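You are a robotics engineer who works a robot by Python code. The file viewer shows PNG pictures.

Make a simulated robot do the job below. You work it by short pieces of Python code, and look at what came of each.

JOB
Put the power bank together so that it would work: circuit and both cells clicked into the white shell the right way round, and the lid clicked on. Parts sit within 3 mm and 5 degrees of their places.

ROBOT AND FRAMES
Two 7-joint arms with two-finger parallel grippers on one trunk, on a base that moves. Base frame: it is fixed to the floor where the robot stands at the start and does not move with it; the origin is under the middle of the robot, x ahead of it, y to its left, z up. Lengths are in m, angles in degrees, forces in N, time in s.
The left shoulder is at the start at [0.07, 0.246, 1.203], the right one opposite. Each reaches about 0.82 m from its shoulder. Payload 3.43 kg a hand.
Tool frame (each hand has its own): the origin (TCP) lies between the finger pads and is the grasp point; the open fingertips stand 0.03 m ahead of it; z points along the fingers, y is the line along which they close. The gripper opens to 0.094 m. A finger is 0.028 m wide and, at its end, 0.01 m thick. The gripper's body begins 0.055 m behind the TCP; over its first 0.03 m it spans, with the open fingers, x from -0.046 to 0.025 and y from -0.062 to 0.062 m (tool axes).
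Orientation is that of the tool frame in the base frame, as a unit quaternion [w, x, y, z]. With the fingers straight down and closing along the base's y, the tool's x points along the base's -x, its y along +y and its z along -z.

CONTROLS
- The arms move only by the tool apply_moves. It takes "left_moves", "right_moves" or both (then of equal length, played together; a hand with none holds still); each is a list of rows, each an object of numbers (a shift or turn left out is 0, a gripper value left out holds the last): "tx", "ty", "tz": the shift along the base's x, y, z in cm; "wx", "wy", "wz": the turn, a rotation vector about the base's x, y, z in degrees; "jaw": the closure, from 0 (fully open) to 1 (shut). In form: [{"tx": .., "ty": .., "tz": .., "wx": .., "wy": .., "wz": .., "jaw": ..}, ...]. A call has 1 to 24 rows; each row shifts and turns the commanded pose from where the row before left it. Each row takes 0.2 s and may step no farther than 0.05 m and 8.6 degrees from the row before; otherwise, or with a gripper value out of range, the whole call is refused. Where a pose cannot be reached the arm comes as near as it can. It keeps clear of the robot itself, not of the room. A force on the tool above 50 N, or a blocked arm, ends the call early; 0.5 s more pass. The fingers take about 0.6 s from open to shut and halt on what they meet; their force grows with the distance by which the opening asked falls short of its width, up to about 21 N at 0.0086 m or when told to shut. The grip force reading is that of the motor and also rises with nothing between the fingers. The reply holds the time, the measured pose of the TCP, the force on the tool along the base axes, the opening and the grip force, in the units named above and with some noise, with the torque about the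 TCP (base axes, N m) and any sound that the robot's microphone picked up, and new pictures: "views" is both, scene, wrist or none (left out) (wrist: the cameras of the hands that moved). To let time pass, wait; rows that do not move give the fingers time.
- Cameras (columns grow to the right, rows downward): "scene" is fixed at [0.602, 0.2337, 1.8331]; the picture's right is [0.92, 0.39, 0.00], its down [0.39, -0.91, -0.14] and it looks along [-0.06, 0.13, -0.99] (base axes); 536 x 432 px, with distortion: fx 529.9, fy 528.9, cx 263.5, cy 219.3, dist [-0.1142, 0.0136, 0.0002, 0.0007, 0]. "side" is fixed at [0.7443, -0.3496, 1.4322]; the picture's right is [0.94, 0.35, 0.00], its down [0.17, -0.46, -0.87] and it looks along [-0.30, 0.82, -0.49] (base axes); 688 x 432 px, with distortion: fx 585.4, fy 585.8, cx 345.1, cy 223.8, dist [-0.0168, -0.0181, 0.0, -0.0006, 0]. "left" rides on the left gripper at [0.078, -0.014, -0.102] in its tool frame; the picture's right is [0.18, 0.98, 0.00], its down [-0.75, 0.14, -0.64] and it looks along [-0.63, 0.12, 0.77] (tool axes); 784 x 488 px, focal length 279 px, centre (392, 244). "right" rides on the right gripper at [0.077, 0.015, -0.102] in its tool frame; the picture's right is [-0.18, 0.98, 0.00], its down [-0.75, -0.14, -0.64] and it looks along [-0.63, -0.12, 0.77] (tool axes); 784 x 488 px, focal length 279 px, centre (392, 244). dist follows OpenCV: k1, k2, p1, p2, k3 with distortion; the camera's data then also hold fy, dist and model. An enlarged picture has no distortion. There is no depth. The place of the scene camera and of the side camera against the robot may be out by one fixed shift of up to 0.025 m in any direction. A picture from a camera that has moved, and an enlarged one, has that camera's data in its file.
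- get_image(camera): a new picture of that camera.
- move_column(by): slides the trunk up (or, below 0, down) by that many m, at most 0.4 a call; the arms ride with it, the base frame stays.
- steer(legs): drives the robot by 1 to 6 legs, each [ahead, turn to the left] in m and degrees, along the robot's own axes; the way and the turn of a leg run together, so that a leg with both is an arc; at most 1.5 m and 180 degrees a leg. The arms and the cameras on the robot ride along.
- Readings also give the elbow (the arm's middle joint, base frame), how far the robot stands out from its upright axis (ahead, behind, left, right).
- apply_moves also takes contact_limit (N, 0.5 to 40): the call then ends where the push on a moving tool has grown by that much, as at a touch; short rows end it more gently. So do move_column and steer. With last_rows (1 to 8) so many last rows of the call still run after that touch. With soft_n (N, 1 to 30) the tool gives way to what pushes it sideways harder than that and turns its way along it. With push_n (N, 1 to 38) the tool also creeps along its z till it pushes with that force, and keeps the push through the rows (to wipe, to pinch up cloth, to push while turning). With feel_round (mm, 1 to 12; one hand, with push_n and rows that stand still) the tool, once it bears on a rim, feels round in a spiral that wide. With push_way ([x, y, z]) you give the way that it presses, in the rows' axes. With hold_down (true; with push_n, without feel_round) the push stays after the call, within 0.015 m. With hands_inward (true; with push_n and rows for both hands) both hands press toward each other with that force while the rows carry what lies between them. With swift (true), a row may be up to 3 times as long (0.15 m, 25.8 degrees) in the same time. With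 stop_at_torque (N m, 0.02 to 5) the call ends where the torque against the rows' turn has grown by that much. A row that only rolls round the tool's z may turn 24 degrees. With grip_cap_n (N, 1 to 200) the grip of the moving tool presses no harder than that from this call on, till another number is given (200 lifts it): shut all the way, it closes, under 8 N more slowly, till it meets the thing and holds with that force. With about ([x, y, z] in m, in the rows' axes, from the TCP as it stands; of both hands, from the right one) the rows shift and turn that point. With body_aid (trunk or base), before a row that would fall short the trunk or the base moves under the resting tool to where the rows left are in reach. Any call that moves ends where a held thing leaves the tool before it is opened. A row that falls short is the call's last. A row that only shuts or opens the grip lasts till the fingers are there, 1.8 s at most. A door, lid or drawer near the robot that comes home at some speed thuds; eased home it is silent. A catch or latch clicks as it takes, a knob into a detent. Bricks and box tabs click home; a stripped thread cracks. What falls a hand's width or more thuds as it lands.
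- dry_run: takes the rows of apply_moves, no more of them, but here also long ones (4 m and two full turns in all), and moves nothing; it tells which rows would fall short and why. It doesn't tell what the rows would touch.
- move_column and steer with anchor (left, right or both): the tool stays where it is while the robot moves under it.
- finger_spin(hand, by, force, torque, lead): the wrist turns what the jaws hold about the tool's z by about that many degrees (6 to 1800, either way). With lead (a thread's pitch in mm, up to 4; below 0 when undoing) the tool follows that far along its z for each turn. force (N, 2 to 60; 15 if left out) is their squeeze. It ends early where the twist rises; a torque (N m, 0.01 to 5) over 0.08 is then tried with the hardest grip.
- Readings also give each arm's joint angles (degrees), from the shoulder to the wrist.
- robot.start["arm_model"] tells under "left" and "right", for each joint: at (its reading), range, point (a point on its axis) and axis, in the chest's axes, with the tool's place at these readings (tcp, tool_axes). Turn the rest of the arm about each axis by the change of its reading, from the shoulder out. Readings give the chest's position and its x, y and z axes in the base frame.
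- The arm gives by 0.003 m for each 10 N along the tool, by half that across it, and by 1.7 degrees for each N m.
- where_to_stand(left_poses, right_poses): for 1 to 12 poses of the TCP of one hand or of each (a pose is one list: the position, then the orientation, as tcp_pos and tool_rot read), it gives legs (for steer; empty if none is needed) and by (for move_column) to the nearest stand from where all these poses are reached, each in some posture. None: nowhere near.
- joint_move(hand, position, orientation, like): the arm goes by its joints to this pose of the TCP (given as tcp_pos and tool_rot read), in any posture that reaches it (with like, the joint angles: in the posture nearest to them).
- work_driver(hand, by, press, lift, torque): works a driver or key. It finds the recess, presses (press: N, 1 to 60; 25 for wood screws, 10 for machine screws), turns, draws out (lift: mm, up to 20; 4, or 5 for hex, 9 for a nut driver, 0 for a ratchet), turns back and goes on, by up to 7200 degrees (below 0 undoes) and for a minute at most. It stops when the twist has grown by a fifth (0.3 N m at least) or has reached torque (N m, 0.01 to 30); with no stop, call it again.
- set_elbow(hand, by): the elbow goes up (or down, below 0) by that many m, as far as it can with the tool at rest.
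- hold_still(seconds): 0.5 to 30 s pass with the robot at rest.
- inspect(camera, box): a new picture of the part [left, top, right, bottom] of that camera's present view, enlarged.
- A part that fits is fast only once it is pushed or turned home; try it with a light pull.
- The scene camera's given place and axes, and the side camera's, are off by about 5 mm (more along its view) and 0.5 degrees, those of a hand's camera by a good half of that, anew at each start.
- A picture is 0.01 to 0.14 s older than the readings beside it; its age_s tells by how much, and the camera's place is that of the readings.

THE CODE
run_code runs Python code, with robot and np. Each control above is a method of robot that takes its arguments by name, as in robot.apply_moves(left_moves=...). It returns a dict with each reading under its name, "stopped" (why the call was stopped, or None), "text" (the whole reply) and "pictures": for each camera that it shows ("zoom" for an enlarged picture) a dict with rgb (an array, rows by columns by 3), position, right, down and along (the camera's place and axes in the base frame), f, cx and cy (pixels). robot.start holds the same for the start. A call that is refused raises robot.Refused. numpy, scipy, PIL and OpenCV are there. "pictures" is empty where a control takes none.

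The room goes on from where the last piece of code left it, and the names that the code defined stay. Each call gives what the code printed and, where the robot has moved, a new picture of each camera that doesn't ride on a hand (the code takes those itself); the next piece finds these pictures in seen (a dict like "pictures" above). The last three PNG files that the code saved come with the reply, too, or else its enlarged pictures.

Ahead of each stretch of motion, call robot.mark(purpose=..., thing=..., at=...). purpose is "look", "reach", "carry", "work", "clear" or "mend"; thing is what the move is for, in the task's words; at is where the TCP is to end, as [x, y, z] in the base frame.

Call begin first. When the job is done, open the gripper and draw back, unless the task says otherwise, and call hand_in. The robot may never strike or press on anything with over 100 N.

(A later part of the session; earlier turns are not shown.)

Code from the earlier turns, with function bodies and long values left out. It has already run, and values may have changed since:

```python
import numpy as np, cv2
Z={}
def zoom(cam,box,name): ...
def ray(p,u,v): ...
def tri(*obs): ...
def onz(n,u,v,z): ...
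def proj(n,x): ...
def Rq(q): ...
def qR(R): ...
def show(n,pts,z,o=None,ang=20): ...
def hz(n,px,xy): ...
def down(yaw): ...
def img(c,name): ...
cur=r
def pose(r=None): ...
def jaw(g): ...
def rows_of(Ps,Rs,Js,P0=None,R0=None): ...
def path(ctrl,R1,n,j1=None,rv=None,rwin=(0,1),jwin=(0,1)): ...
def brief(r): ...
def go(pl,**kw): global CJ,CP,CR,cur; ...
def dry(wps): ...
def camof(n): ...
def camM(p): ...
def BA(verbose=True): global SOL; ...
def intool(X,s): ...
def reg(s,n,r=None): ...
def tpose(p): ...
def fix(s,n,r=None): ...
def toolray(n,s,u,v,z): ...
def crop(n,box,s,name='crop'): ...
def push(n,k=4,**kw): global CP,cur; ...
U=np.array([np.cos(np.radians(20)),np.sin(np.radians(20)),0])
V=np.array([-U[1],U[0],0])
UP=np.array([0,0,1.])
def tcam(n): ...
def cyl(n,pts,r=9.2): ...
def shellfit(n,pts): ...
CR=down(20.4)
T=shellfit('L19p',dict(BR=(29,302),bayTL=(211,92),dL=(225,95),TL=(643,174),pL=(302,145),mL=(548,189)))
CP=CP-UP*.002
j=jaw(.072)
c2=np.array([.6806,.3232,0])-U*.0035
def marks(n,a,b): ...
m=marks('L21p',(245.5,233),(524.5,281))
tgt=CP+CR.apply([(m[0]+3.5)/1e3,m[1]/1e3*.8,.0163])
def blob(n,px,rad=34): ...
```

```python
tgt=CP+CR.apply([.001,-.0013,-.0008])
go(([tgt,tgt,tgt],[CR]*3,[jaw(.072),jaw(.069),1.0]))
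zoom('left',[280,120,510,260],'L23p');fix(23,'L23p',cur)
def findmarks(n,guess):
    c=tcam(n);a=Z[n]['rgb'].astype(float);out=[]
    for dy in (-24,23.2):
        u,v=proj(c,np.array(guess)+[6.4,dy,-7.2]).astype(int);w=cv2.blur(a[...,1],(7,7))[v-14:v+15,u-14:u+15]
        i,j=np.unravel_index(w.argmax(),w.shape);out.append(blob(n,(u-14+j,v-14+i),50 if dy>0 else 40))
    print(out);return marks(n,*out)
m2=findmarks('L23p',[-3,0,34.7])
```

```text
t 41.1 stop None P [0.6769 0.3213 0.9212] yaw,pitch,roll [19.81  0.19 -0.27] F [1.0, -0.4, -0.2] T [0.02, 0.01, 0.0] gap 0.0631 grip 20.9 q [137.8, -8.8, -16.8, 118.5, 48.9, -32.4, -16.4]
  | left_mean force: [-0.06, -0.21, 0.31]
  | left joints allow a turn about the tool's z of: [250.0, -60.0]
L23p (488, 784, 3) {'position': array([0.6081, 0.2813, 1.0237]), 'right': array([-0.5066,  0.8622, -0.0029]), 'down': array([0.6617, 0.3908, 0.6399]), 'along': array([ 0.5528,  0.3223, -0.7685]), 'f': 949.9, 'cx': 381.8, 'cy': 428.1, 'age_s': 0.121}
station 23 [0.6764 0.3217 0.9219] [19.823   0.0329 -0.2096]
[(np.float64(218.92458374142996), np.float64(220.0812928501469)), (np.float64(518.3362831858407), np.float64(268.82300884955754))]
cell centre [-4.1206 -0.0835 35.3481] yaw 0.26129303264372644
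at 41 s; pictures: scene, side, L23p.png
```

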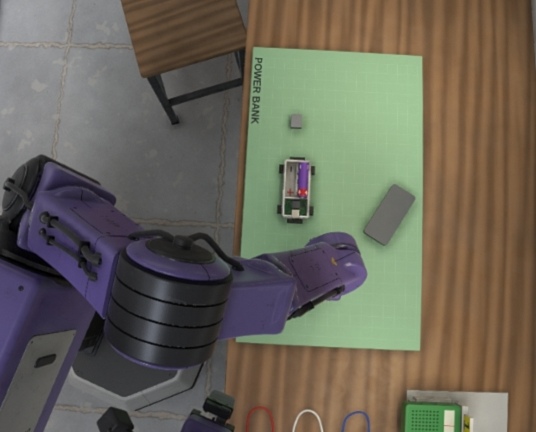

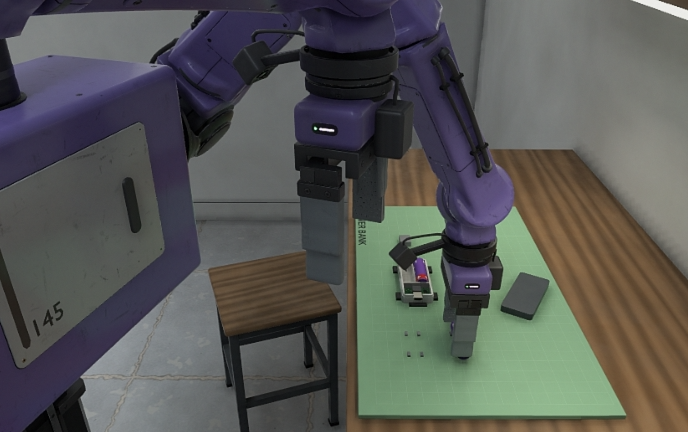

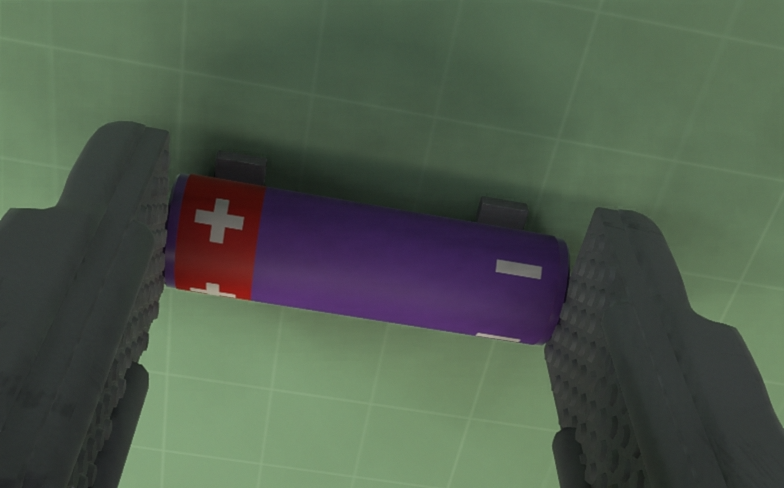

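```python
h=np.array([.5868,.4662,0])-U*.02635
robot.mark(purpose='carry',thing='cell',at=[float(h[0]),float(h[1]),.924])
pl=path([CP+[0,0,.075],[h[0],h[1],.985],[h[0],h[1],.975],[h[0],h[1],.943]],down(20.1),13)
d=robot.dry_run(left_moves=rows_of(*pl))['text'];print(d)
if d.startswith('every'):
    go(pl)
    zoom('left',[255,100,515,255],'L24p');fix(24,'L24p',cur)
    zoom('side',[380,240,452,310],'S24')
```

```text
every row is in reach
t 44.3 stop None P [0.5627 0.4573 0.9423] yaw,pitch,roll [19.81  0.19 -0.27] F [-1.0, -0.5, -0.4] T [0.02, -0.01, 0.02] gap 0.0631 grip 21.3 q [147.6, 10.2, -38.5, 128.5, 39.7, -27.3, -42.1]
  | left joints allow a turn about the tool's z of: [200.0, -230.0]
L24p (488, 784, 3) {'position': array([0.4952, 0.4173, 1.0436]), 'right': array([-0.5052,  0.863 , -0.0026]), 'down': array([0.6645, 0.3909, 0.6368]), 'along': array([ 0.5507,  0.32  , -0.771 ]), 'f': 840.3, 'cx': 413.1, 'cy': 444.5, 'age_s': 0.111}
station 24 [0.5632 0.4574 0.9415] [19.7312  0.2335 -0.3122]
S24 (433, 688, 3) {'position': array([ 0.7443, -0.3496,  1.4322]), 'right': array([0.9377, 0.3474, 0.    ]), 'down': array([ 0.1687, -0.4554, -0.8742]), 'along': array([-0.3036,  0.8198, -0.4856]), 'f': 3619.0, 'cx': -94.7, 'cy': -100.1, 'age_s': 0.116}
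at 44 s; pictures: scene, side, L24p.png, S24.png
```

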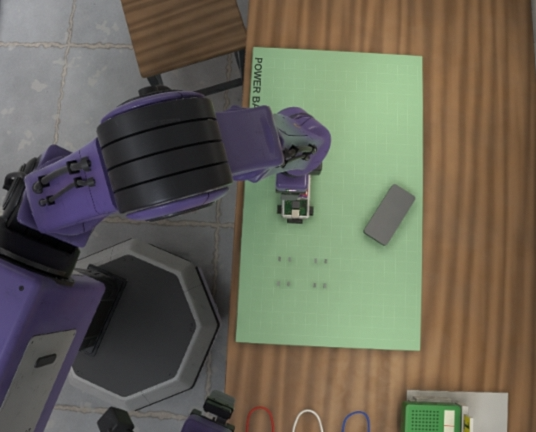

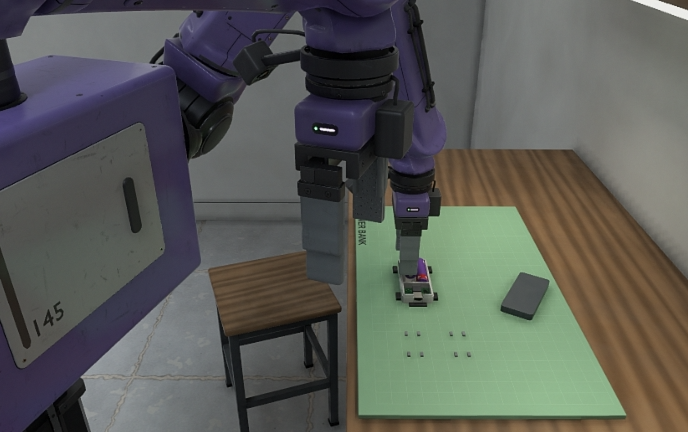

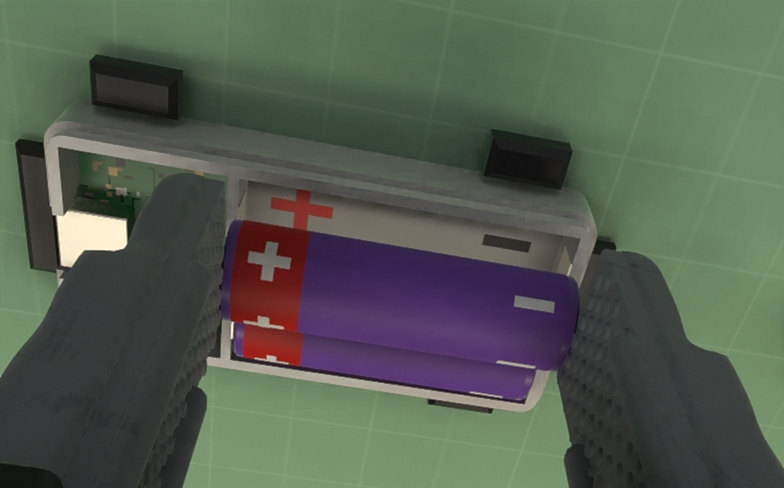

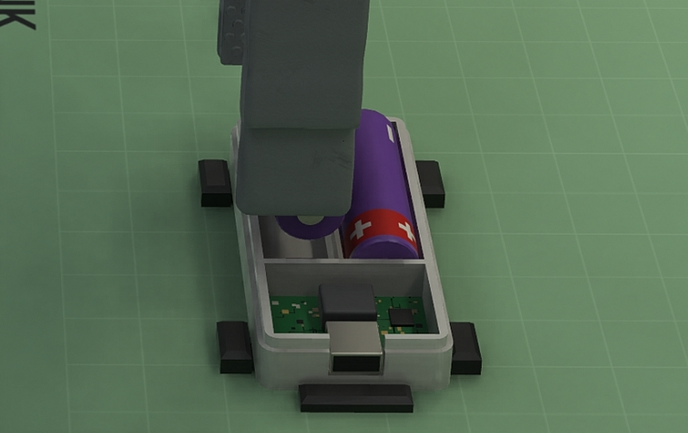

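```python
T=shellfit('L24p',dict(BL=(59,147),bayTL=(227,176),dL=(241,179),TL=(581,238),TR=(525,404),dR=(231,360),bayTR=(220,358),pL=(302,210),mL=(506.5,243)))
for m in [(-10.9,-16.85,0),(-10.9,49.65,0),(-10.9,16.4,0)]: print(T(m))
m2=findmarks('L24p',[-4,0,35.3])
```

```text
shell [581.763  447.1017 892.2477  20.0521] res [ 0.1  0.3  0.9  0.6 -1.5 -0.3 -0.1 -0.   0.4 -0.5 -0.5 -0.7  0.6 -0.2 -0.4 -0.8  0.6  1.4]
[ -3.5007 -32.6761  49.353 ]
[-3.1268 33.8224 49.1056]
[-3.3138  0.5731 49.2293]
[(np.float64(268.8546144121365), np.float64(260.51453855878634)), (np.float64(533.7100456621005), np.float64(303.75342465753425))]
cell centre [-4.136  -0.1092 35.3333] yaw 0.23122337167570642
at 44 s; pictures: none, as the robot has not moved
```

```python
tgt=CP+CR.apply([.0006,.0003,.0135])
Ps=[np.array([tgt[0],tgt[1],CP[2]-d]) for d in (.001,.003,.005,.007,.009,.011,.0125,.0135)]
go((Ps,[CR]*8,[None]*8),contact_limit=7)
zoom('left',[255,100,515,255],'L25p');fix(25,'L25p',cur)
zoom('side',[380,240,452,310],'S25');m2=findmarks('L25p',[-4,0,35.3])
```

```text
t 46.1 stop None P [0.5621 0.4568 0.9295] yaw,pitch,roll [19.7   0.11 -0.02] F [-0.4, -0.4, 3.5] T [0.02, 0.01, -0.01] gap 0.0631 grip 21.3 q [146.2, 12.2, -37.7, 128.0, 39.4, -24.9, -43.3]
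  | left joints allow a turn about the tool's z of: [200.0, -230.0]
L25p (488, 784, 3) {'position': array([0.4944, 0.4166, 1.034 ]), 'right': array([-0.5067,  0.8621, -0.0003]), 'down': array([0.6627, 0.3896, 0.6395]), 'along': array([ 0.5515,  0.3238, -0.7688]), 'f': 840.3, 'cx': 413.1, 'cy': 444.5, 'age_s': 0.098}
station 25 [0.5625 0.4572 0.9322] [19.829   0.1299 -0.0976]
S25 (433, 688, 3) {'position': array([ 0.7443, -0.3496,  1.4322]), 'right': array([0.9377, 0.3474, 0.    ]), 'down': array([ 0.1687, -0.4554, -0.8742]), 'along': array([-0.3036,  0.8198, -0.4856]), 'f': 3619.0, 'cx': -94.7, 'cy': -100.1, 'age_s': 0.103}
[(np.float64(268.8320707070707), np.float64(260.5631313131313)), (np.float64(533.6332574031891), np.float64(303.72892938496585))]
cell centre [-4.1579 -0.1153 35.3657] yaw 0.2462583559070783
at 46 s; pictures: scene, side, L25p.png, S25.png
```

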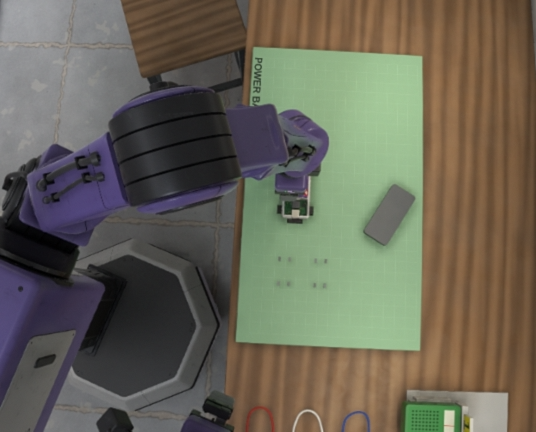

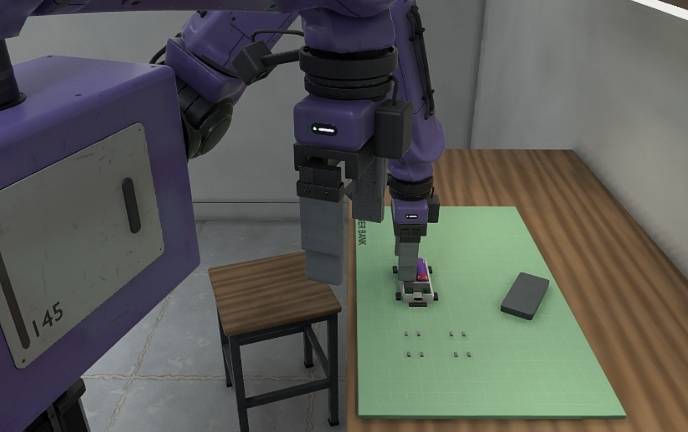

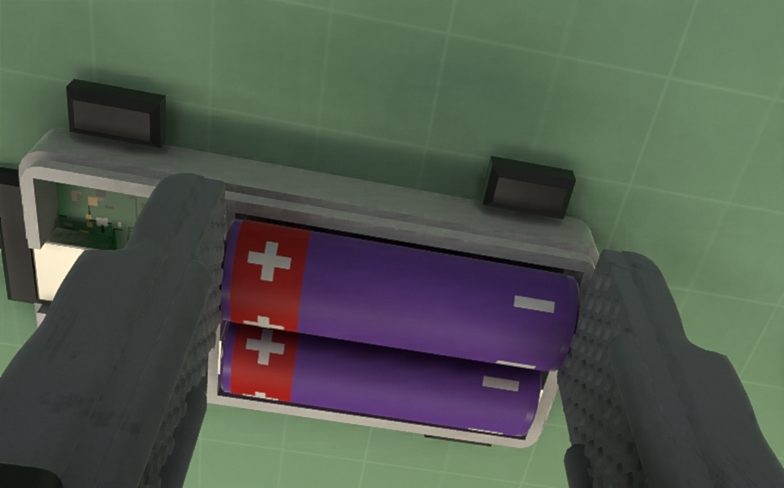

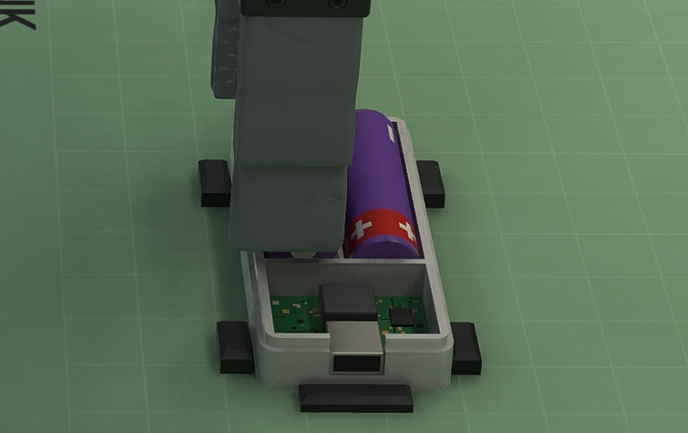

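```python
T=shellfit('L25p',dict(BL=(33,178),TR=(527,439),dR=(218,395),pL=(0,0)) if False else dict(BL=(33,178),TR=(527,439),dR=(218,395),TL=(584,270)))
for m in [(-10.9,-16.85,0),(-10.9,49.65,0),(-10.9,16.4,0),(-20.7,16.4,0)]: print(T(m))
print(marks('L25p',blob('L25p',(265,348),20),blob('L25p',(500,383),24)))
crop('S25',(220,210,440,290),5)
```

```text
shell [582.3935 446.806  894.5569  20.2568] res [-0.1  0.5 -0.5 -0.6 -0.4 -0.4  0.8  0.3]
[ -4.5327 -33.4092  37.6294]
[-4.036  33.089  37.5754]
[-4.2843 -0.1601 37.6024]
[ 5.5153 -0.2333 37.629 ]
cell centre [-26.6466  -0.0571  41.2181] yaw 0.7787262425579461
[-26.6466  -0.0571  41.2181]
at 46 s; pictures: crop.png
```

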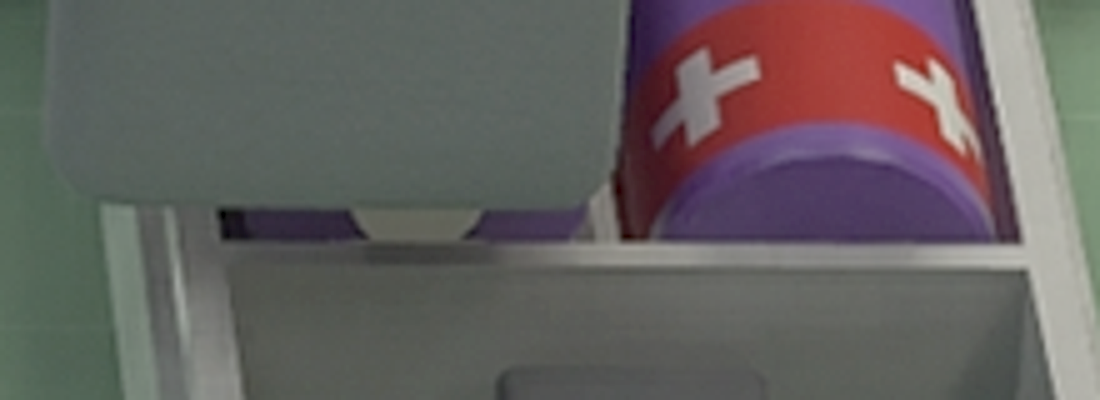

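```python
robot.mark(purpose='work',thing='cell',at=[.5621,.4568,.924])
push(14,7)
zoom('left',[255,100,515,255],'L26p');fix(26,'L26p',cur)
zoom('side',[380,240,452,310],'S26');m2=findmarks('L26p',[-4,0,35.3])
```

```text
t 47.8 stop None P [0.5613 0.4574 0.9257] yaw,pitch,roll [19.81  0.   -0.  ] F [0.3, -0.8, 7.4] T [-0.01, -0.07, 0.02] gap 0.0631 grip 20.9 q [145.6, 13.2, -37.3, 127.7, 39.2, -23.7, -43.9]
  | left_mean force: [-0.16, -0.86, 7.63]
  | left joints allow a turn about the tool's z of: [210.0, -230.0]
  | heard: snap
L26p (488, 784, 3) {'position': array([0.493 , 0.4157, 1.0272]), 'right': array([-0.507 ,  0.862 ,  0.0016]), 'down': array([0.6622, 0.3882, 0.641 ]), 'along': array([ 0.5519,  0.3259, -0.7676]), 'f': 840.3, 'cx': 413.1, 'cy': 444.5, 'age_s': 0.101}
station 26 [0.5611 0.4566 0.9255] [19.8463  0.0921  0.0491]
S26 (433, 688, 3) {'position': array([ 0.7443, -0.3496,  1.4322]), 'right': array([0.9377, 0.3474, 0.    ]), 'down': array([ 0.1687, -0.4554, -0.8742]), 'along': array([-0.3036,  0.8198, -0.4856]), 'f': 3619.0, 'cx': -94.7, 'cy': -100.1, 'age_s': 0.106}
[(np.float64(268.8455696202532), np.float64(260.5721518987342)), (np.float64(533.8175519630485), np.float64(303.7459584295612))]
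cell centre [-4.1094 -0.105  35.28  ] yaw 0.2509786950130882
at 48 s; pictures: scene, side, L26p.png, S26.png
```

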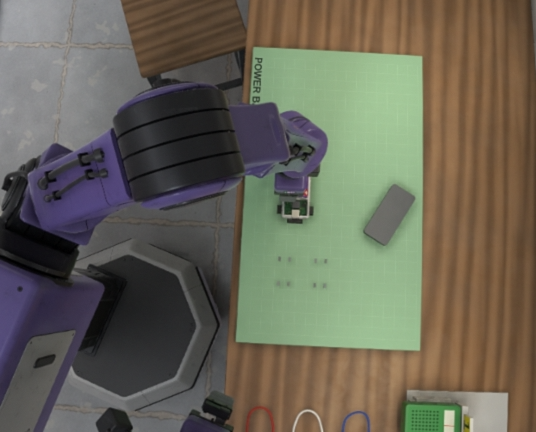

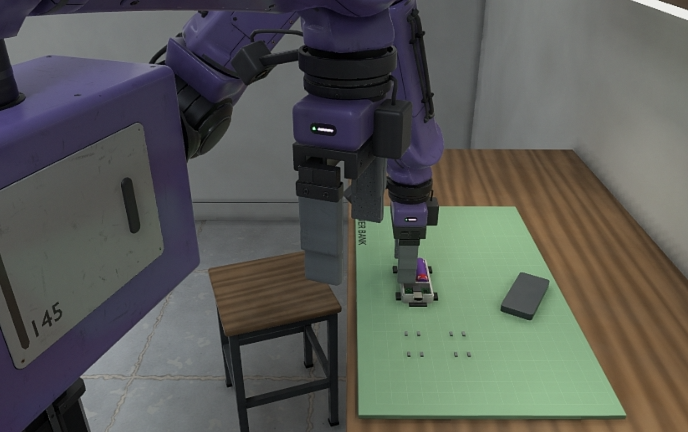

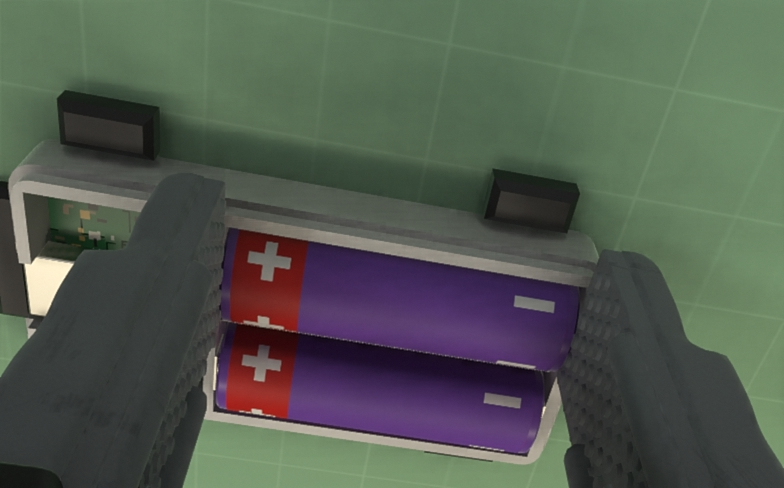

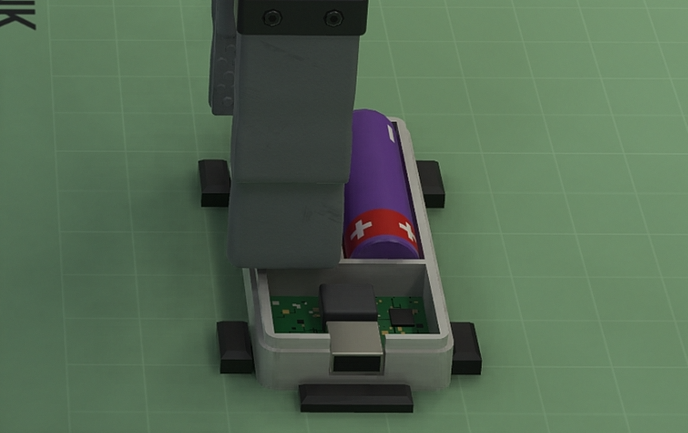

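```python
marks('L26p',blob('L26p',(261,363),24),blob('L26p',(502,400),26))
C=SOL['cam']
def lidrect(n,z,seed,thr):
    a=cv2.GaussianBlur(Z[n]['rgb'].astype(np.float32),(0,0),.8)
    m=((a[...,1]-a[...,0])<thr)&(a[...,0]>50)&(a[...,0]<115)
    k,l=cv2.connectedComponents(m.astype(np.uint8));m=(l==l[seed[1],seed[0]]).astype(np.uint8)
    c=max(cv2.findContours(m,cv2.RETR_EXTERNAL,cv2.CHAIN_APPROX_NONE)[0],key=len)[:,0]
    X=np.array([onz(C(n),u,v,z)[:2] for u,v in c])*1e3
    print(n,z,cv2.minAreaRect(X.astype(np.float32)))
for z in (.887,.889,.891):
    lidrect('lid_top',z,(265,215),6);lidrect('L1l',z,(400,250),5)
```

```text
cell centre [-26.7852  -0.051   36.0993] yaw 0.31550715575577215
lid_top 0.887 ((757.081787109375, 470.3529357910156), (107.38086700439453, 48.97726821899414), 79.63326263427734)
L1l 0.887 ((757.8056030273438, 469.9139404296875), (107.33780670166016, 49.140045166015625), 79.54781341552734)
lid_top 0.889 ((756.7640991210938, 469.8869934082031), (107.15404510498047, 48.87384033203125), 79.63323211669922)
L1l 0.889 ((756.86572265625, 469.6305847167969), (106.84444427490234, 48.914207458496094), 79.54783630371094)
lid_top 0.891 ((756.4462890625, 469.4209899902344), (106.92729187011719, 48.77042770385742), 79.63326263427734)
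L1l 0.891 ((755.9259033203125, 469.3470764160156), (106.35118103027344, 48.688350677490234), 79.54778289794922)
at 48 s; pictures: none, as the robot has not moved
```

```python
CP=CP-UP*.002
robot.mark(purpose='clear',thing='cell',at=[.5613,.4574,.946])
j=jaw(.072)
go(([CP+UP*h for h in (.001,.002,.008,.022)],[CR]*4,[j]*4))
zoom('left',[255,100,515,255],'L27p');fix(27,'L27p',cur);print(CP)
lid=np.array([.7568,.4697,0])
if cur['left_finger_gap']>.069 and not cur['stopped']:
    robot.mark(purpose='reach',thing='lid',at=[.7568,.4697,.9112])
    pl=path([CP+[0,0,.03],[lid[0],lid[1],.975],[lid[0],lid[1],.932]],down(-100.2),16,jaw(.066))
    d=robot.dry_run(left_moves=rows_of(*pl))['text'];print(d)
    if d.startswith('every'):
        go(pl)
        zoom('left',[250,40,540,280],'L28p');fix(28,'L28p',cur)
        zoom('side',[380,245,452,315],'S28')
```

```text
t 49.1 stop None P [0.5615 0.458  0.9432] yaw,pitch,roll [19.81  0.11 -0.02] F [0.2, 0.7, -0.4] T [-0.04, 0.0, -0.02] gap 0.0723 grip 0.0 q [148.3, 10.2, -38.9, 128.8, 39.0, -27.3, -41.8]
  | left joints allow a turn about the tool's z of: [200.0, -230.0]
L27p (488, 784, 3) {'position': array([0.4947, 0.4167, 1.0457]), 'right': array([-0.5077,  0.8615, -0.001 ]), 'down': array([0.6611, 0.3902, 0.6408]), 'along': array([ 0.5525,  0.3247, -0.7677]), 'f': 840.3, 'cx': 413.1, 'cy': 444.5, 'age_s': 0.104}
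station 27 [0.5629 0.4574 0.944 ] [19.8964  0.0263 -0.0814]
[0.5613 0.4574 0.9457]
every row is in reach
t 52.9 stop None P [0.7573 0.468  0.9292] yaw,pitch,roll [-100.3     0.29    0.35] F [0.0, -0.3, -0.7] T [-0.04, 0.03, 0.01] gap 0.0658 grip 0.2 q [132.0, 26.3, -12.3, 87.0, 0.4, -47.8, -106.8]
  | left joints allow a turn about the tool's z of: [100.0, -310.0]
L28p (488, 784, 3) {'position': array([0.7568, 0.5471, 1.0324]), 'right': array([ 1.    ,  0.0047, -0.0036]), 'down': array([ 0.006 , -0.7688,  0.6394]), 'along': array([ 0.0003, -0.6395, -0.7688]), 'f': 566.6, 'cx': 385.9, 'cy': 414.8, 'age_s': 0.094}
station 28 [0.7573 0.4678 0.9306] [-100.3408    0.2089    0.1649]
S28 (433, 688, 3) {'position': array([ 0.7443, -0.3496,  1.4322]), 'right': array([0.9377, 0.3474, 0.    ]), 'down': array([ 0.1687, -0.4554, -0.8742]), 'along': array([-0.3036,  0.8198, -0.4856]), 'f': 3619.0, 'cx': -94.7, 'cy': -131.2, 'age_s': 0.099}
at 53 s; pictures: scene, side, L27p.png, L28p.png, S28.png
```

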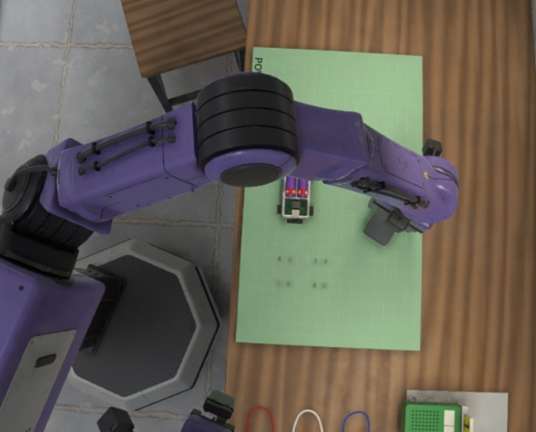

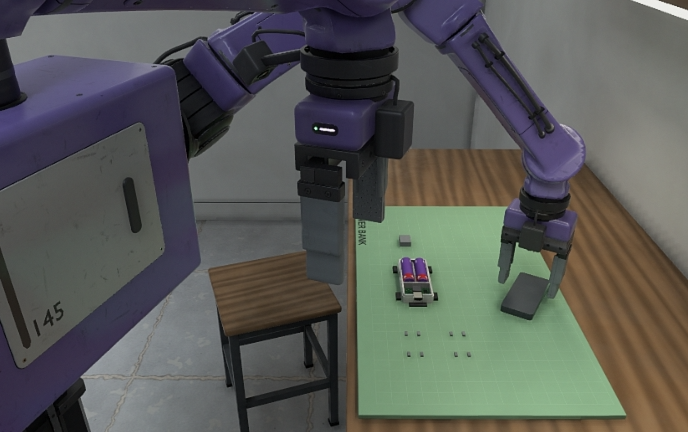

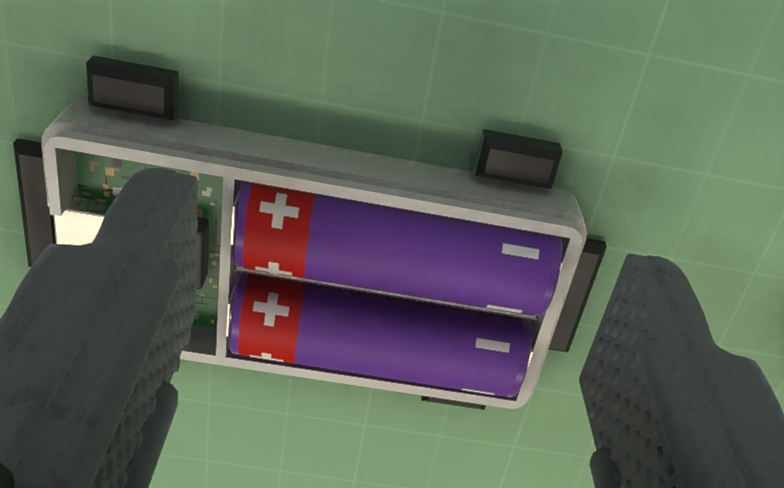

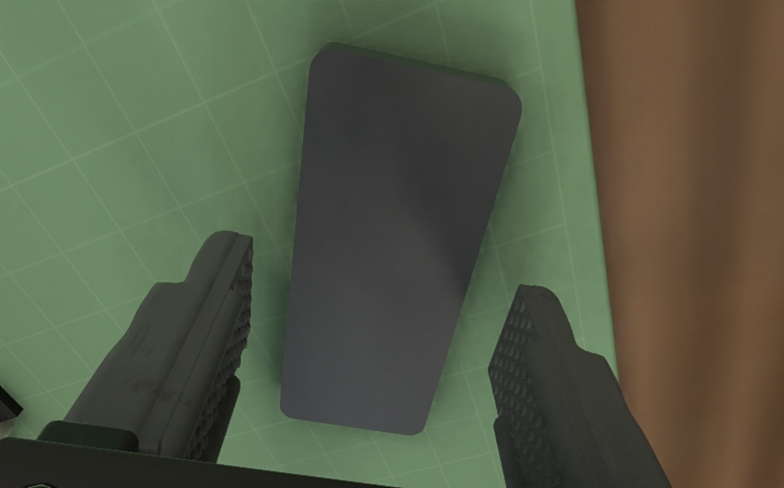

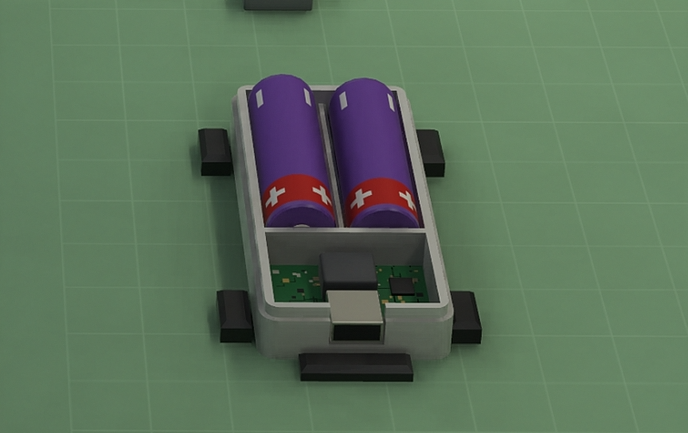

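```python
zoom('side',[392,252,440,292],'S28b')
zoom('scene',[276,174,318,222],'T28')
C=SOL['cam']
T=shellfit('L27p',dict(BL=(55,148),bayTL=(223,177),dL=(236,179),TL=(570,238),TR=(517,400),dR=(227,357),bayTR=(216,355)))
print(T((-10.9,16.4,0)),T((10.9,16.4,0)))
marks('L27p',blob('L27p',(279,210),26),blob('L27p',(520,251),28))
marks('L27p',blob('L27p',(271,309),24),blob('L27p',(492,345),26))
for nm,a,b in [('L+',(279,210),(274,195)),('L-',(520,251),(260,98)),('R+',(271,309),(361,199)),('R-',(492,345),(343,101))]:
    print(nm,tri((C('L27p'),*blob('L27p',a,26)),(C('S28'),*blob('S28',b,14))))
```

```text
S28b (433, 688, 3) {'position': array([ 0.7443, -0.3496,  1.4322]), 'right': array([0.9377, 0.3474, 0.    ]), 'down': array([ 0.1687, -0.4554, -0.8742]), 'along': array([-0.3036,  0.8198, -0.4856]), 'f': 6329.4, 'cx': -423.3, 'cy': -304.6, 'age_s': 0.099}
T28 (434, 536, 3) {'position': array([0.602 , 0.2337, 1.8331]), 'right': array([0.921 , 0.3896, 0.    ]), 'down': array([ 0.3857, -0.9118, -0.1411]), 'along': array([-0.055,  0.13 , -0.99 ]), 'f': 4771.8, 'cx': -34.3, 'cy': 409.6, 'age_s': 0.103}
shell [583.4196 446.5907 892.321   20.1148] res [ 1.5  0.  -0.   0.  -1.6  0.   0.7 -0.4 -0.   0.4 -1.  -0.3  0.2  0.2]
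[-4.6803 -0.7082 51.681 ] [-26.4802  -0.6251  51.6609]
cell centre [-3.9026 -0.8289 54.6156] yaw 0.32705534480988807
cell centre [-26.5094  -0.75    55.0222] yaw 0.29034080600210904
L+ (array([0.569 , 0.4332, 0.8973]), [0.2, 0.2])
L- (array([0.5527, 0.4772, 0.8975]), [0.2, 0.2])
R+ (array([0.5901, 0.4409, 0.8969]), [0.2, 0.2])
R- (array([0.574 , 0.4852, 0.8968]), [0.3, 0.3])
at 53 s; pictures: S28b.png, T28.png
```

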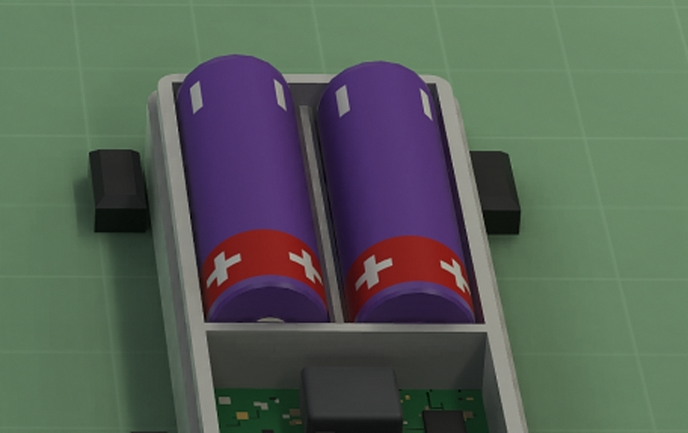

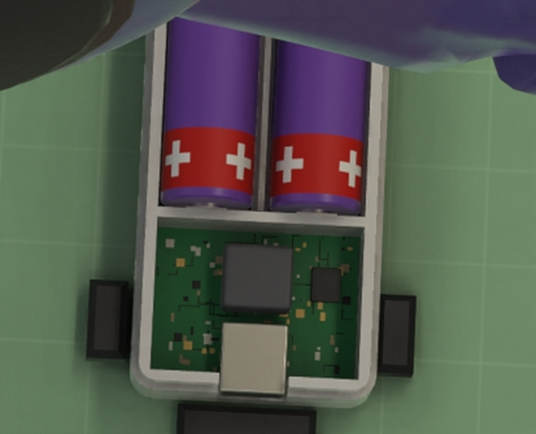

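```python
def lidtool(n,z,seed,thr=4):
    a=cv2.GaussianBlur(Z[n]['rgb'].astype(np.float32),(0,0),.8)
    m=((a[...,1]-a[...,0])<thr)
    k,l=cv2.connectedComponents(m.astype(np.uint8));m=(l==l[seed[1],seed[0]]).astype(np.uint8)
    c=max(cv2.findContours(m,cv2.RETR_EXTERNAL,cv2.CHAIN_APPROX_NONE)[0],key=len)[:,0]
    X=np.array([onz(tcam(n),u,v,z)[:2] for u,v in c])
    r=cv2.minAreaRect(X.astype(np.float32));print(z,r);return r
for z in (40,42,44): rr=lidtool('L28p',z,(390,250),8)
for px in [(415,71),(350,427),(298,200),(493,210)]: print(onz(tcam('L28p'),*px,42))
```

```text
40 ((1.8951416015625, -0.8319816589355469), (105.80130767822266, 48.52124786376953), 0.19769519567489624)
42 ((0.8675003051757812, -0.67376708984375), (107.2839126586914, 49.20117950439453), 0.19770115613937378)
44 ((-0.16013717651367188, -0.5155563354492188), (108.7665023803711, 49.88111114501953), 0.19768637418746948)
[53.5543 -1.9129 42.    ]
[-53.3523  -0.9405  42.    ]
[ 20.4181 -24.9423  42.    ]
[27.1066 24.4106 42.    ]
at 53 s; pictures: none, as the robot has not moved
```

```python
CP=CP-UP*.0025
tgt=CP+CR.apply([.0003,-.0003,.0188])
go(path([tgt],CR,4,jaw(.056)),contact_limit=4)
if not cur['stopped']:
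    go(([CP],[CR],[1.0]))
zoom('left',[250,40,540,290],'L29p');fix(29,'L29p',cur)
zoom('side',[485,255,575,328],'S29')
```

```text
t 54.5 stop None P [0.7554 0.4705 0.9106] yaw,pitch,roll [-100.3     0.07    0.09] F [0.1, 0.8, 0.3] T [-0.03, -0.01, 0.01] gap 0.0551 grip 0.1 q [129.2, 27.2, -11.4, 86.2, -0.5, -45.3, -107.7]
  | left joints allow a turn about the tool's z of: [100.0, -310.0]
t 55.5 stop None P [0.7556 0.471  0.9106] yaw,pitch,roll [-100.3     0.07    0.09] F [-0.4, -0.6, 0.7] T [0.01, -0.01, -0.01] gap 0.048 grip 20.8 q [129.1, 27.3, -11.3, 86.0, -0.5, -45.4, -107.7]
  | left_mean force: [-0.05, -0.03, -0.07]
  | left joints allow a turn about the tool's z of: [100.0, -310.0]
L29p (488, 784, 3) {'position': array([0.7557, 0.5492, 1.0119]), 'right': array([ 1.    ,  0.0052, -0.0003]), 'down': array([ 0.0042, -0.7683,  0.6401]), 'along': array([ 0.0031, -0.6401, -0.7684]), 'f': 544.0, 'cx': 386.1, 'cy': 398.2, 'age_s': 0.123}
station 29 [0.7566 0.4699 0.9101] [-100.3142    0.0197    0.1203]
S29 (433, 688, 3) {'position': array([ 0.7443, -0.3496,  1.4322]), 'right': array([0.9377, 0.3474, 0.    ]), 'down': array([ 0.1687, -0.4554, -0.8742]), 'along': array([-0.3036,  0.8198, -0.4856]), 'f': 3453.7, 'cx': -750.7, 'cy': -184.0, 'age_s': 0.095}
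at 56 s; pictures: scene, side, L29p.png, S29.png
```

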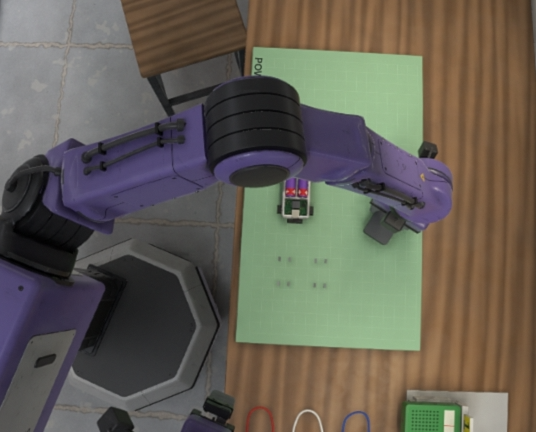

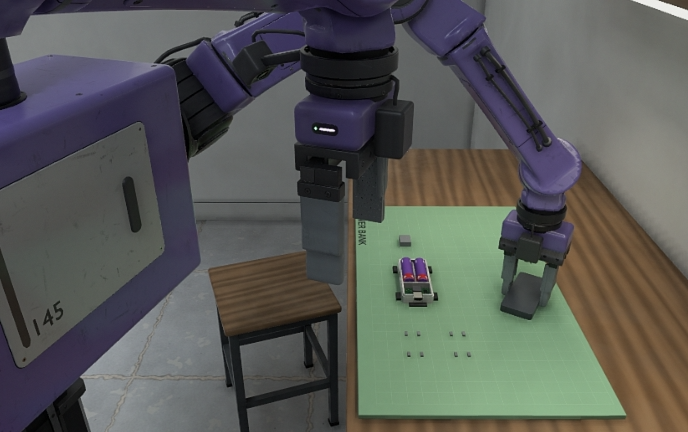

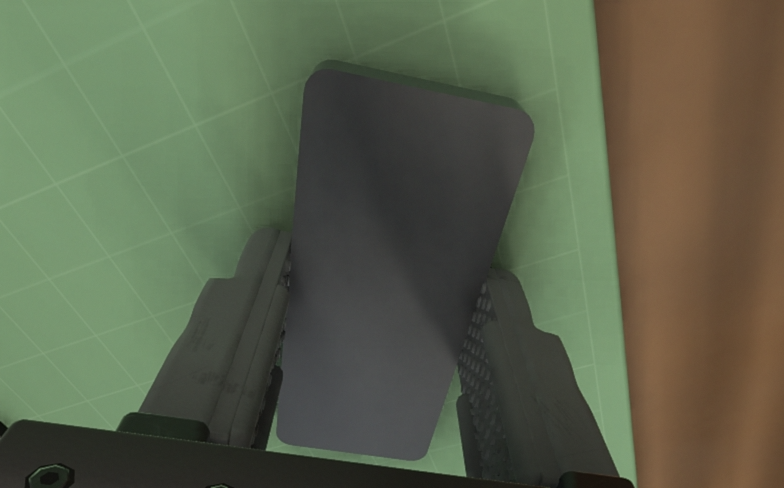

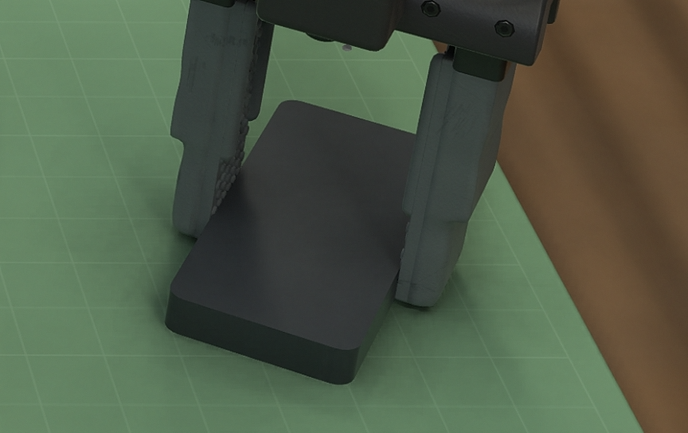

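```python
for px in [(420,86),(350,452),(300,150),(278,400),(520,185),(440,420)]: print(onz(tcam('L29p'),*px,21.3))
sh=np.array([.5824,.4467,0])
robot.mark(purpose='carry',thing='lid',at=[.5824,.4467,.9223])
pl=path([CP+[0,0,.085],[sh[0]+.02,sh[1],.98],[sh[0],sh[1],.97],[sh[0],sh[1],.938]],down(-70),13,rwin=(.1,.85))
d=robot.dry_run(left_moves=rows_of(*pl))['text'];print(d)
if d.startswith('every'):
    go(pl)
    zoom('left',[250,40,540,290],'L30p');fix(30,'L30p',cur)
    zoom('left',[335,45,485,140],'L30e')
    zoom('side',[380,240,452,310],'S30')
```

```text
[53.8334 -1.5211 21.3   ]
[-53.2641  -0.427   21.3   ]
[ 37.187  -24.2344  21.3   ]
[-35.1357 -24.834   21.3   ]
[38.8594 24.8967 21.3   ]
[-34.0029  24.9448  21.3   ]
every row is in reach
t 58.5 stop None P [0.5848 0.4468 0.94  ] yaw,pitch,roll [-70.05   0.03   0.16] F [-0.1, 0.1, -0.9] T [0.01, -0.02, 0.01] gap 0.048 grip 20.9 q [153.7, 20.2, -32.0, 126.6, 0.9, -24.1, -96.7]
  | left joints allow a turn about the tool's z of: [120.0, -320.0]
L30p (488, 784, 3) {'position': array([0.5442, 0.5142, 1.0404]), 'right': array([ 0.8619,  0.5072, -0.0005]), 'down': array([ 0.3905, -0.6628,  0.6389]), 'along': array([ 0.3237, -0.5508, -0.7693]), 'f': 544.0, 'cx': 386.1, 'cy': 398.2, 'age_s': 0.122}
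station 30 [0.5848 0.4462 0.9385] [-70.1352   0.1327   0.1635]
L30e (488, 784, 3) {'position': array([0.5442, 0.5142, 1.0404]), 'right': array([ 0.8619,  0.5072, -0.0005]), 'down': array([ 0.3905, -0.6628,  0.6389]), 'along': array([ 0.3237, -0.5508, -0.7693]), 'f': 1431.5, 'cx': 299.5, 'cy': 1022.2, 'age_s': 0.122}
S30 (433, 688, 3) {'position': array([ 0.7443, -0.3496,  1.4322]), 'right': array([0.9377, 0.3474, 0.    ]), 'down': array([ 0.1687, -0.4554, -0.8742]), 'along': array([-0.3036,  0.8198, -0.4856]), 'f': 3619.0, 'cx': -94.7, 'cy': -100.1, 'age_s': 0.094}
at 59 s; pictures: scene, side, L30p.png, L30e.png, S30.png
```

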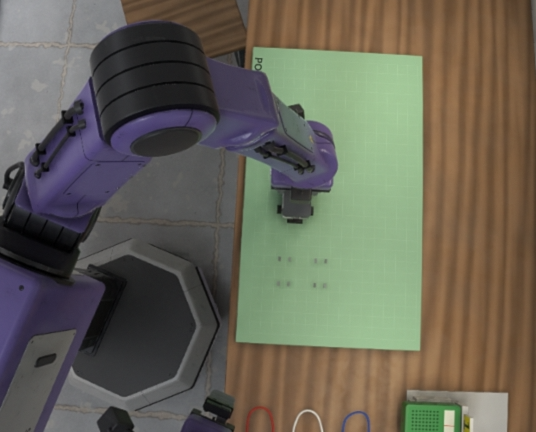

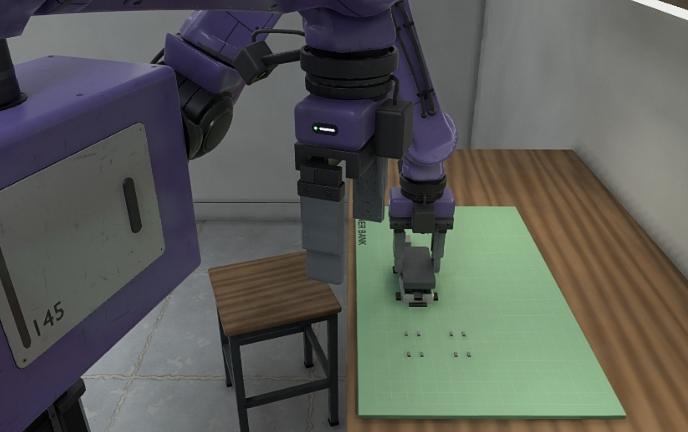

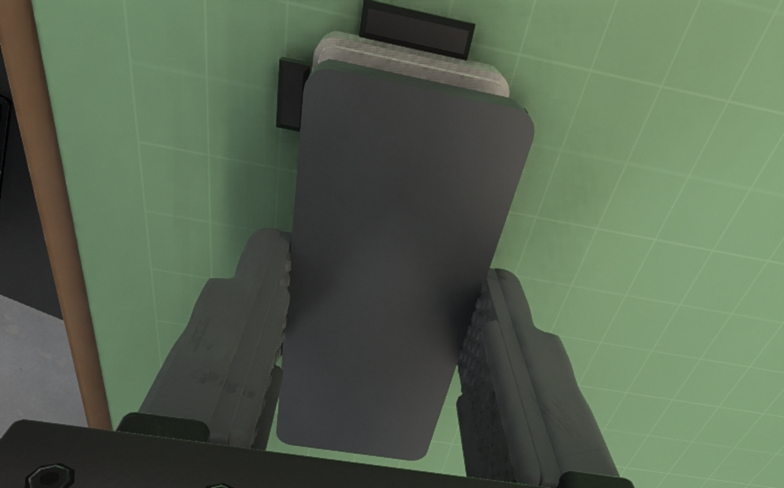

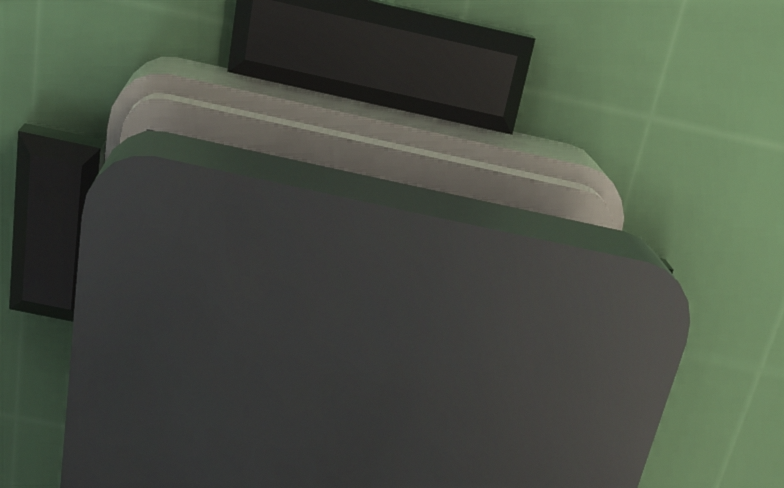

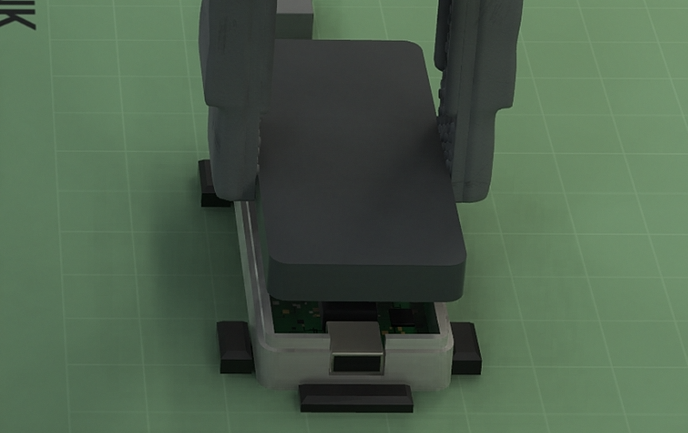

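```python
c=tcam('L30e');C=SOL['cam']
for nm,px,z in [('lip top',(370,141),45.5),('lip top',(180,100),45.5),('lip top',(570,186),45.5),('step',(370,117),48.7),('shell L',(106,143),48.7),('lip L',(120,142),45.5),('shell R',(624,222),48.7),('lid top',(370,202),21.3),('lid bot',(370,176),32.5),('lid L',(74,310),21.3),('lid R',(668,400),21.3)]:
    print(nm,onz(c,*px,z))
def uvz(x): return np.array([U,V,UP])@(x-sh)*1e3
for nm,px,z in [('lid L',(270,262),.9172),('lid R',(467,258),.9172),('lid front top',(370,264),.9172),('lid front bot',(370,302),.906),('lid far',(350,40),.9172),('lid R far',(424,55),.9172),('BL',(273,333),.893),('BR',(439,334),.893),('shell L',(257,340),.8898),('shell R',(454,340),.8898)]:
    print(nm,uvz(onz(C('S30'),*px,z)))
print(uvz(tpose(Z['L30p'])[0]))
crop('L30e',(80,40,680,260),2)
```

```text
lip top [53.931  -2.1414 45.5   ]
lip top [ 53.8889 -19.2083  45.5   ]
lip top [53.836  16.4559 45.5   ]
step [55.2953 -2.3276 48.7   ]
shell L [ 48.8812 -25.5639  48.7   ]
lip L [ 49.7452 -24.0586  45.5   ]
shell R [51.4578 22.9656 48.7   ]
lid top [53.4821 -2.9065 21.3   ]
lid bot [53.368  -2.4815 32.5   ]
lid L [ 41.677  -24.5215  21.3   ]
lid R [43.8715 24.5123 21.3   ]
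lid L [-22.743  -53.0249 917.2   ]
lid R [ 26.0676 -50.8531 917.2   ]
lid front top [  1.8291 -53.6709 917.2   ]
lid front bot [  2.5048 -53.9202 906.    ]
lid far [  7.6113  53.4341 917.2   ]
lid R far [ 26.8382  45.7414 917.2   ]
BL [-20.4781 -49.0776 893.    ]
BR [ 21.1039 -49.1355 893.    ]
shell L [-24.2247 -47.6465 889.8   ]
shell R [ 25.3381 -47.2063 889.8   ]
[  2.0449  -1.2815 938.5059]
at 59 s; pictures: crop.png
```

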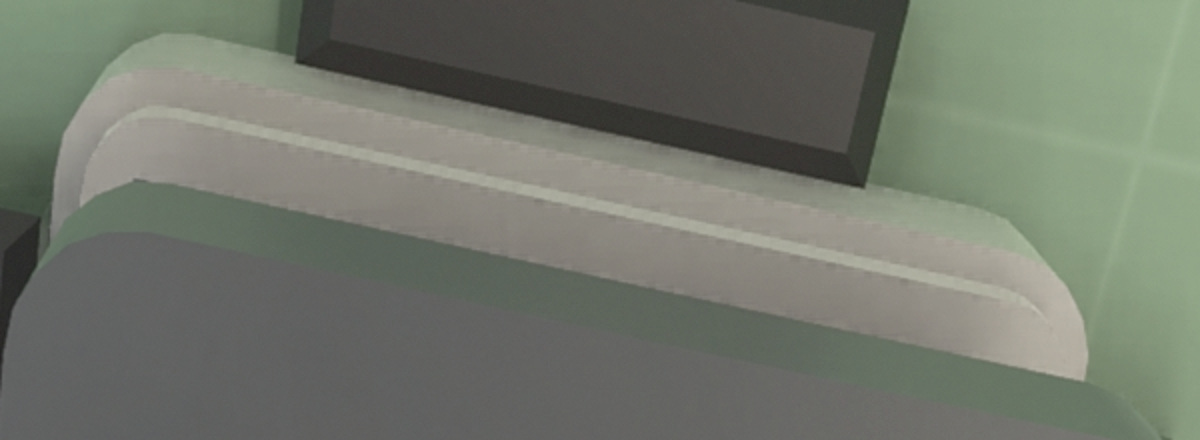

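```python
tgt=CP+CR.apply([.0017,-.0008,.0098])
go(path([[tgt[0],tgt[1],CP[2]-.003],tgt],CR,3),contact_limit=4)
zoom('left',[335,45,485,140],'L31e');fix(31,'L31e',cur)
zoom('side',[388,270,446,312],'S31')
```

```text
t 59.6 stop None P [0.5828 0.4484 0.9276] yaw,pitch,roll [-70.21   0.12   0.23] F [0.4, -0.2, 0.3] T [0.0, -0.01, -0.02] gap 0.048 grip 20.8 q [151.8, 21.4, -31.6, 125.9, 0.1, -22.4, -97.2]
  | left joints allow a turn about the tool's z of: [120.0, -320.0]
L31e (488, 784, 3) {'position': array([0.5442, 0.5142, 1.0299]), 'right': array([ 0.8623,  0.5063, -0.0024]), 'down': array([ 0.3908, -0.6625,  0.6391]), 'along': array([ 0.322 , -0.552 , -0.7692]), 'f': 1431.5, 'cx': 299.5, 'cy': 1022.2, 'age_s': 0.107}
station 31 [0.5845 0.446  0.928 ] [-70.1923   0.2192   0.0987]
S31 (433, 688, 3) {'position': array([ 0.7443, -0.3496,  1.4322]), 'right': array([0.9377, 0.3474, 0.    ]), 'down': array([ 0.1687, -0.4554, -0.8742]), 'along': array([-0.3036,  0.8198, -0.4856]), 'f': 6026.8, 'cx': -396.9, 'cy': -475.6, 'age_s': 0.113}
at 60 s; pictures: scene, side, L31e.png, S31.png
```

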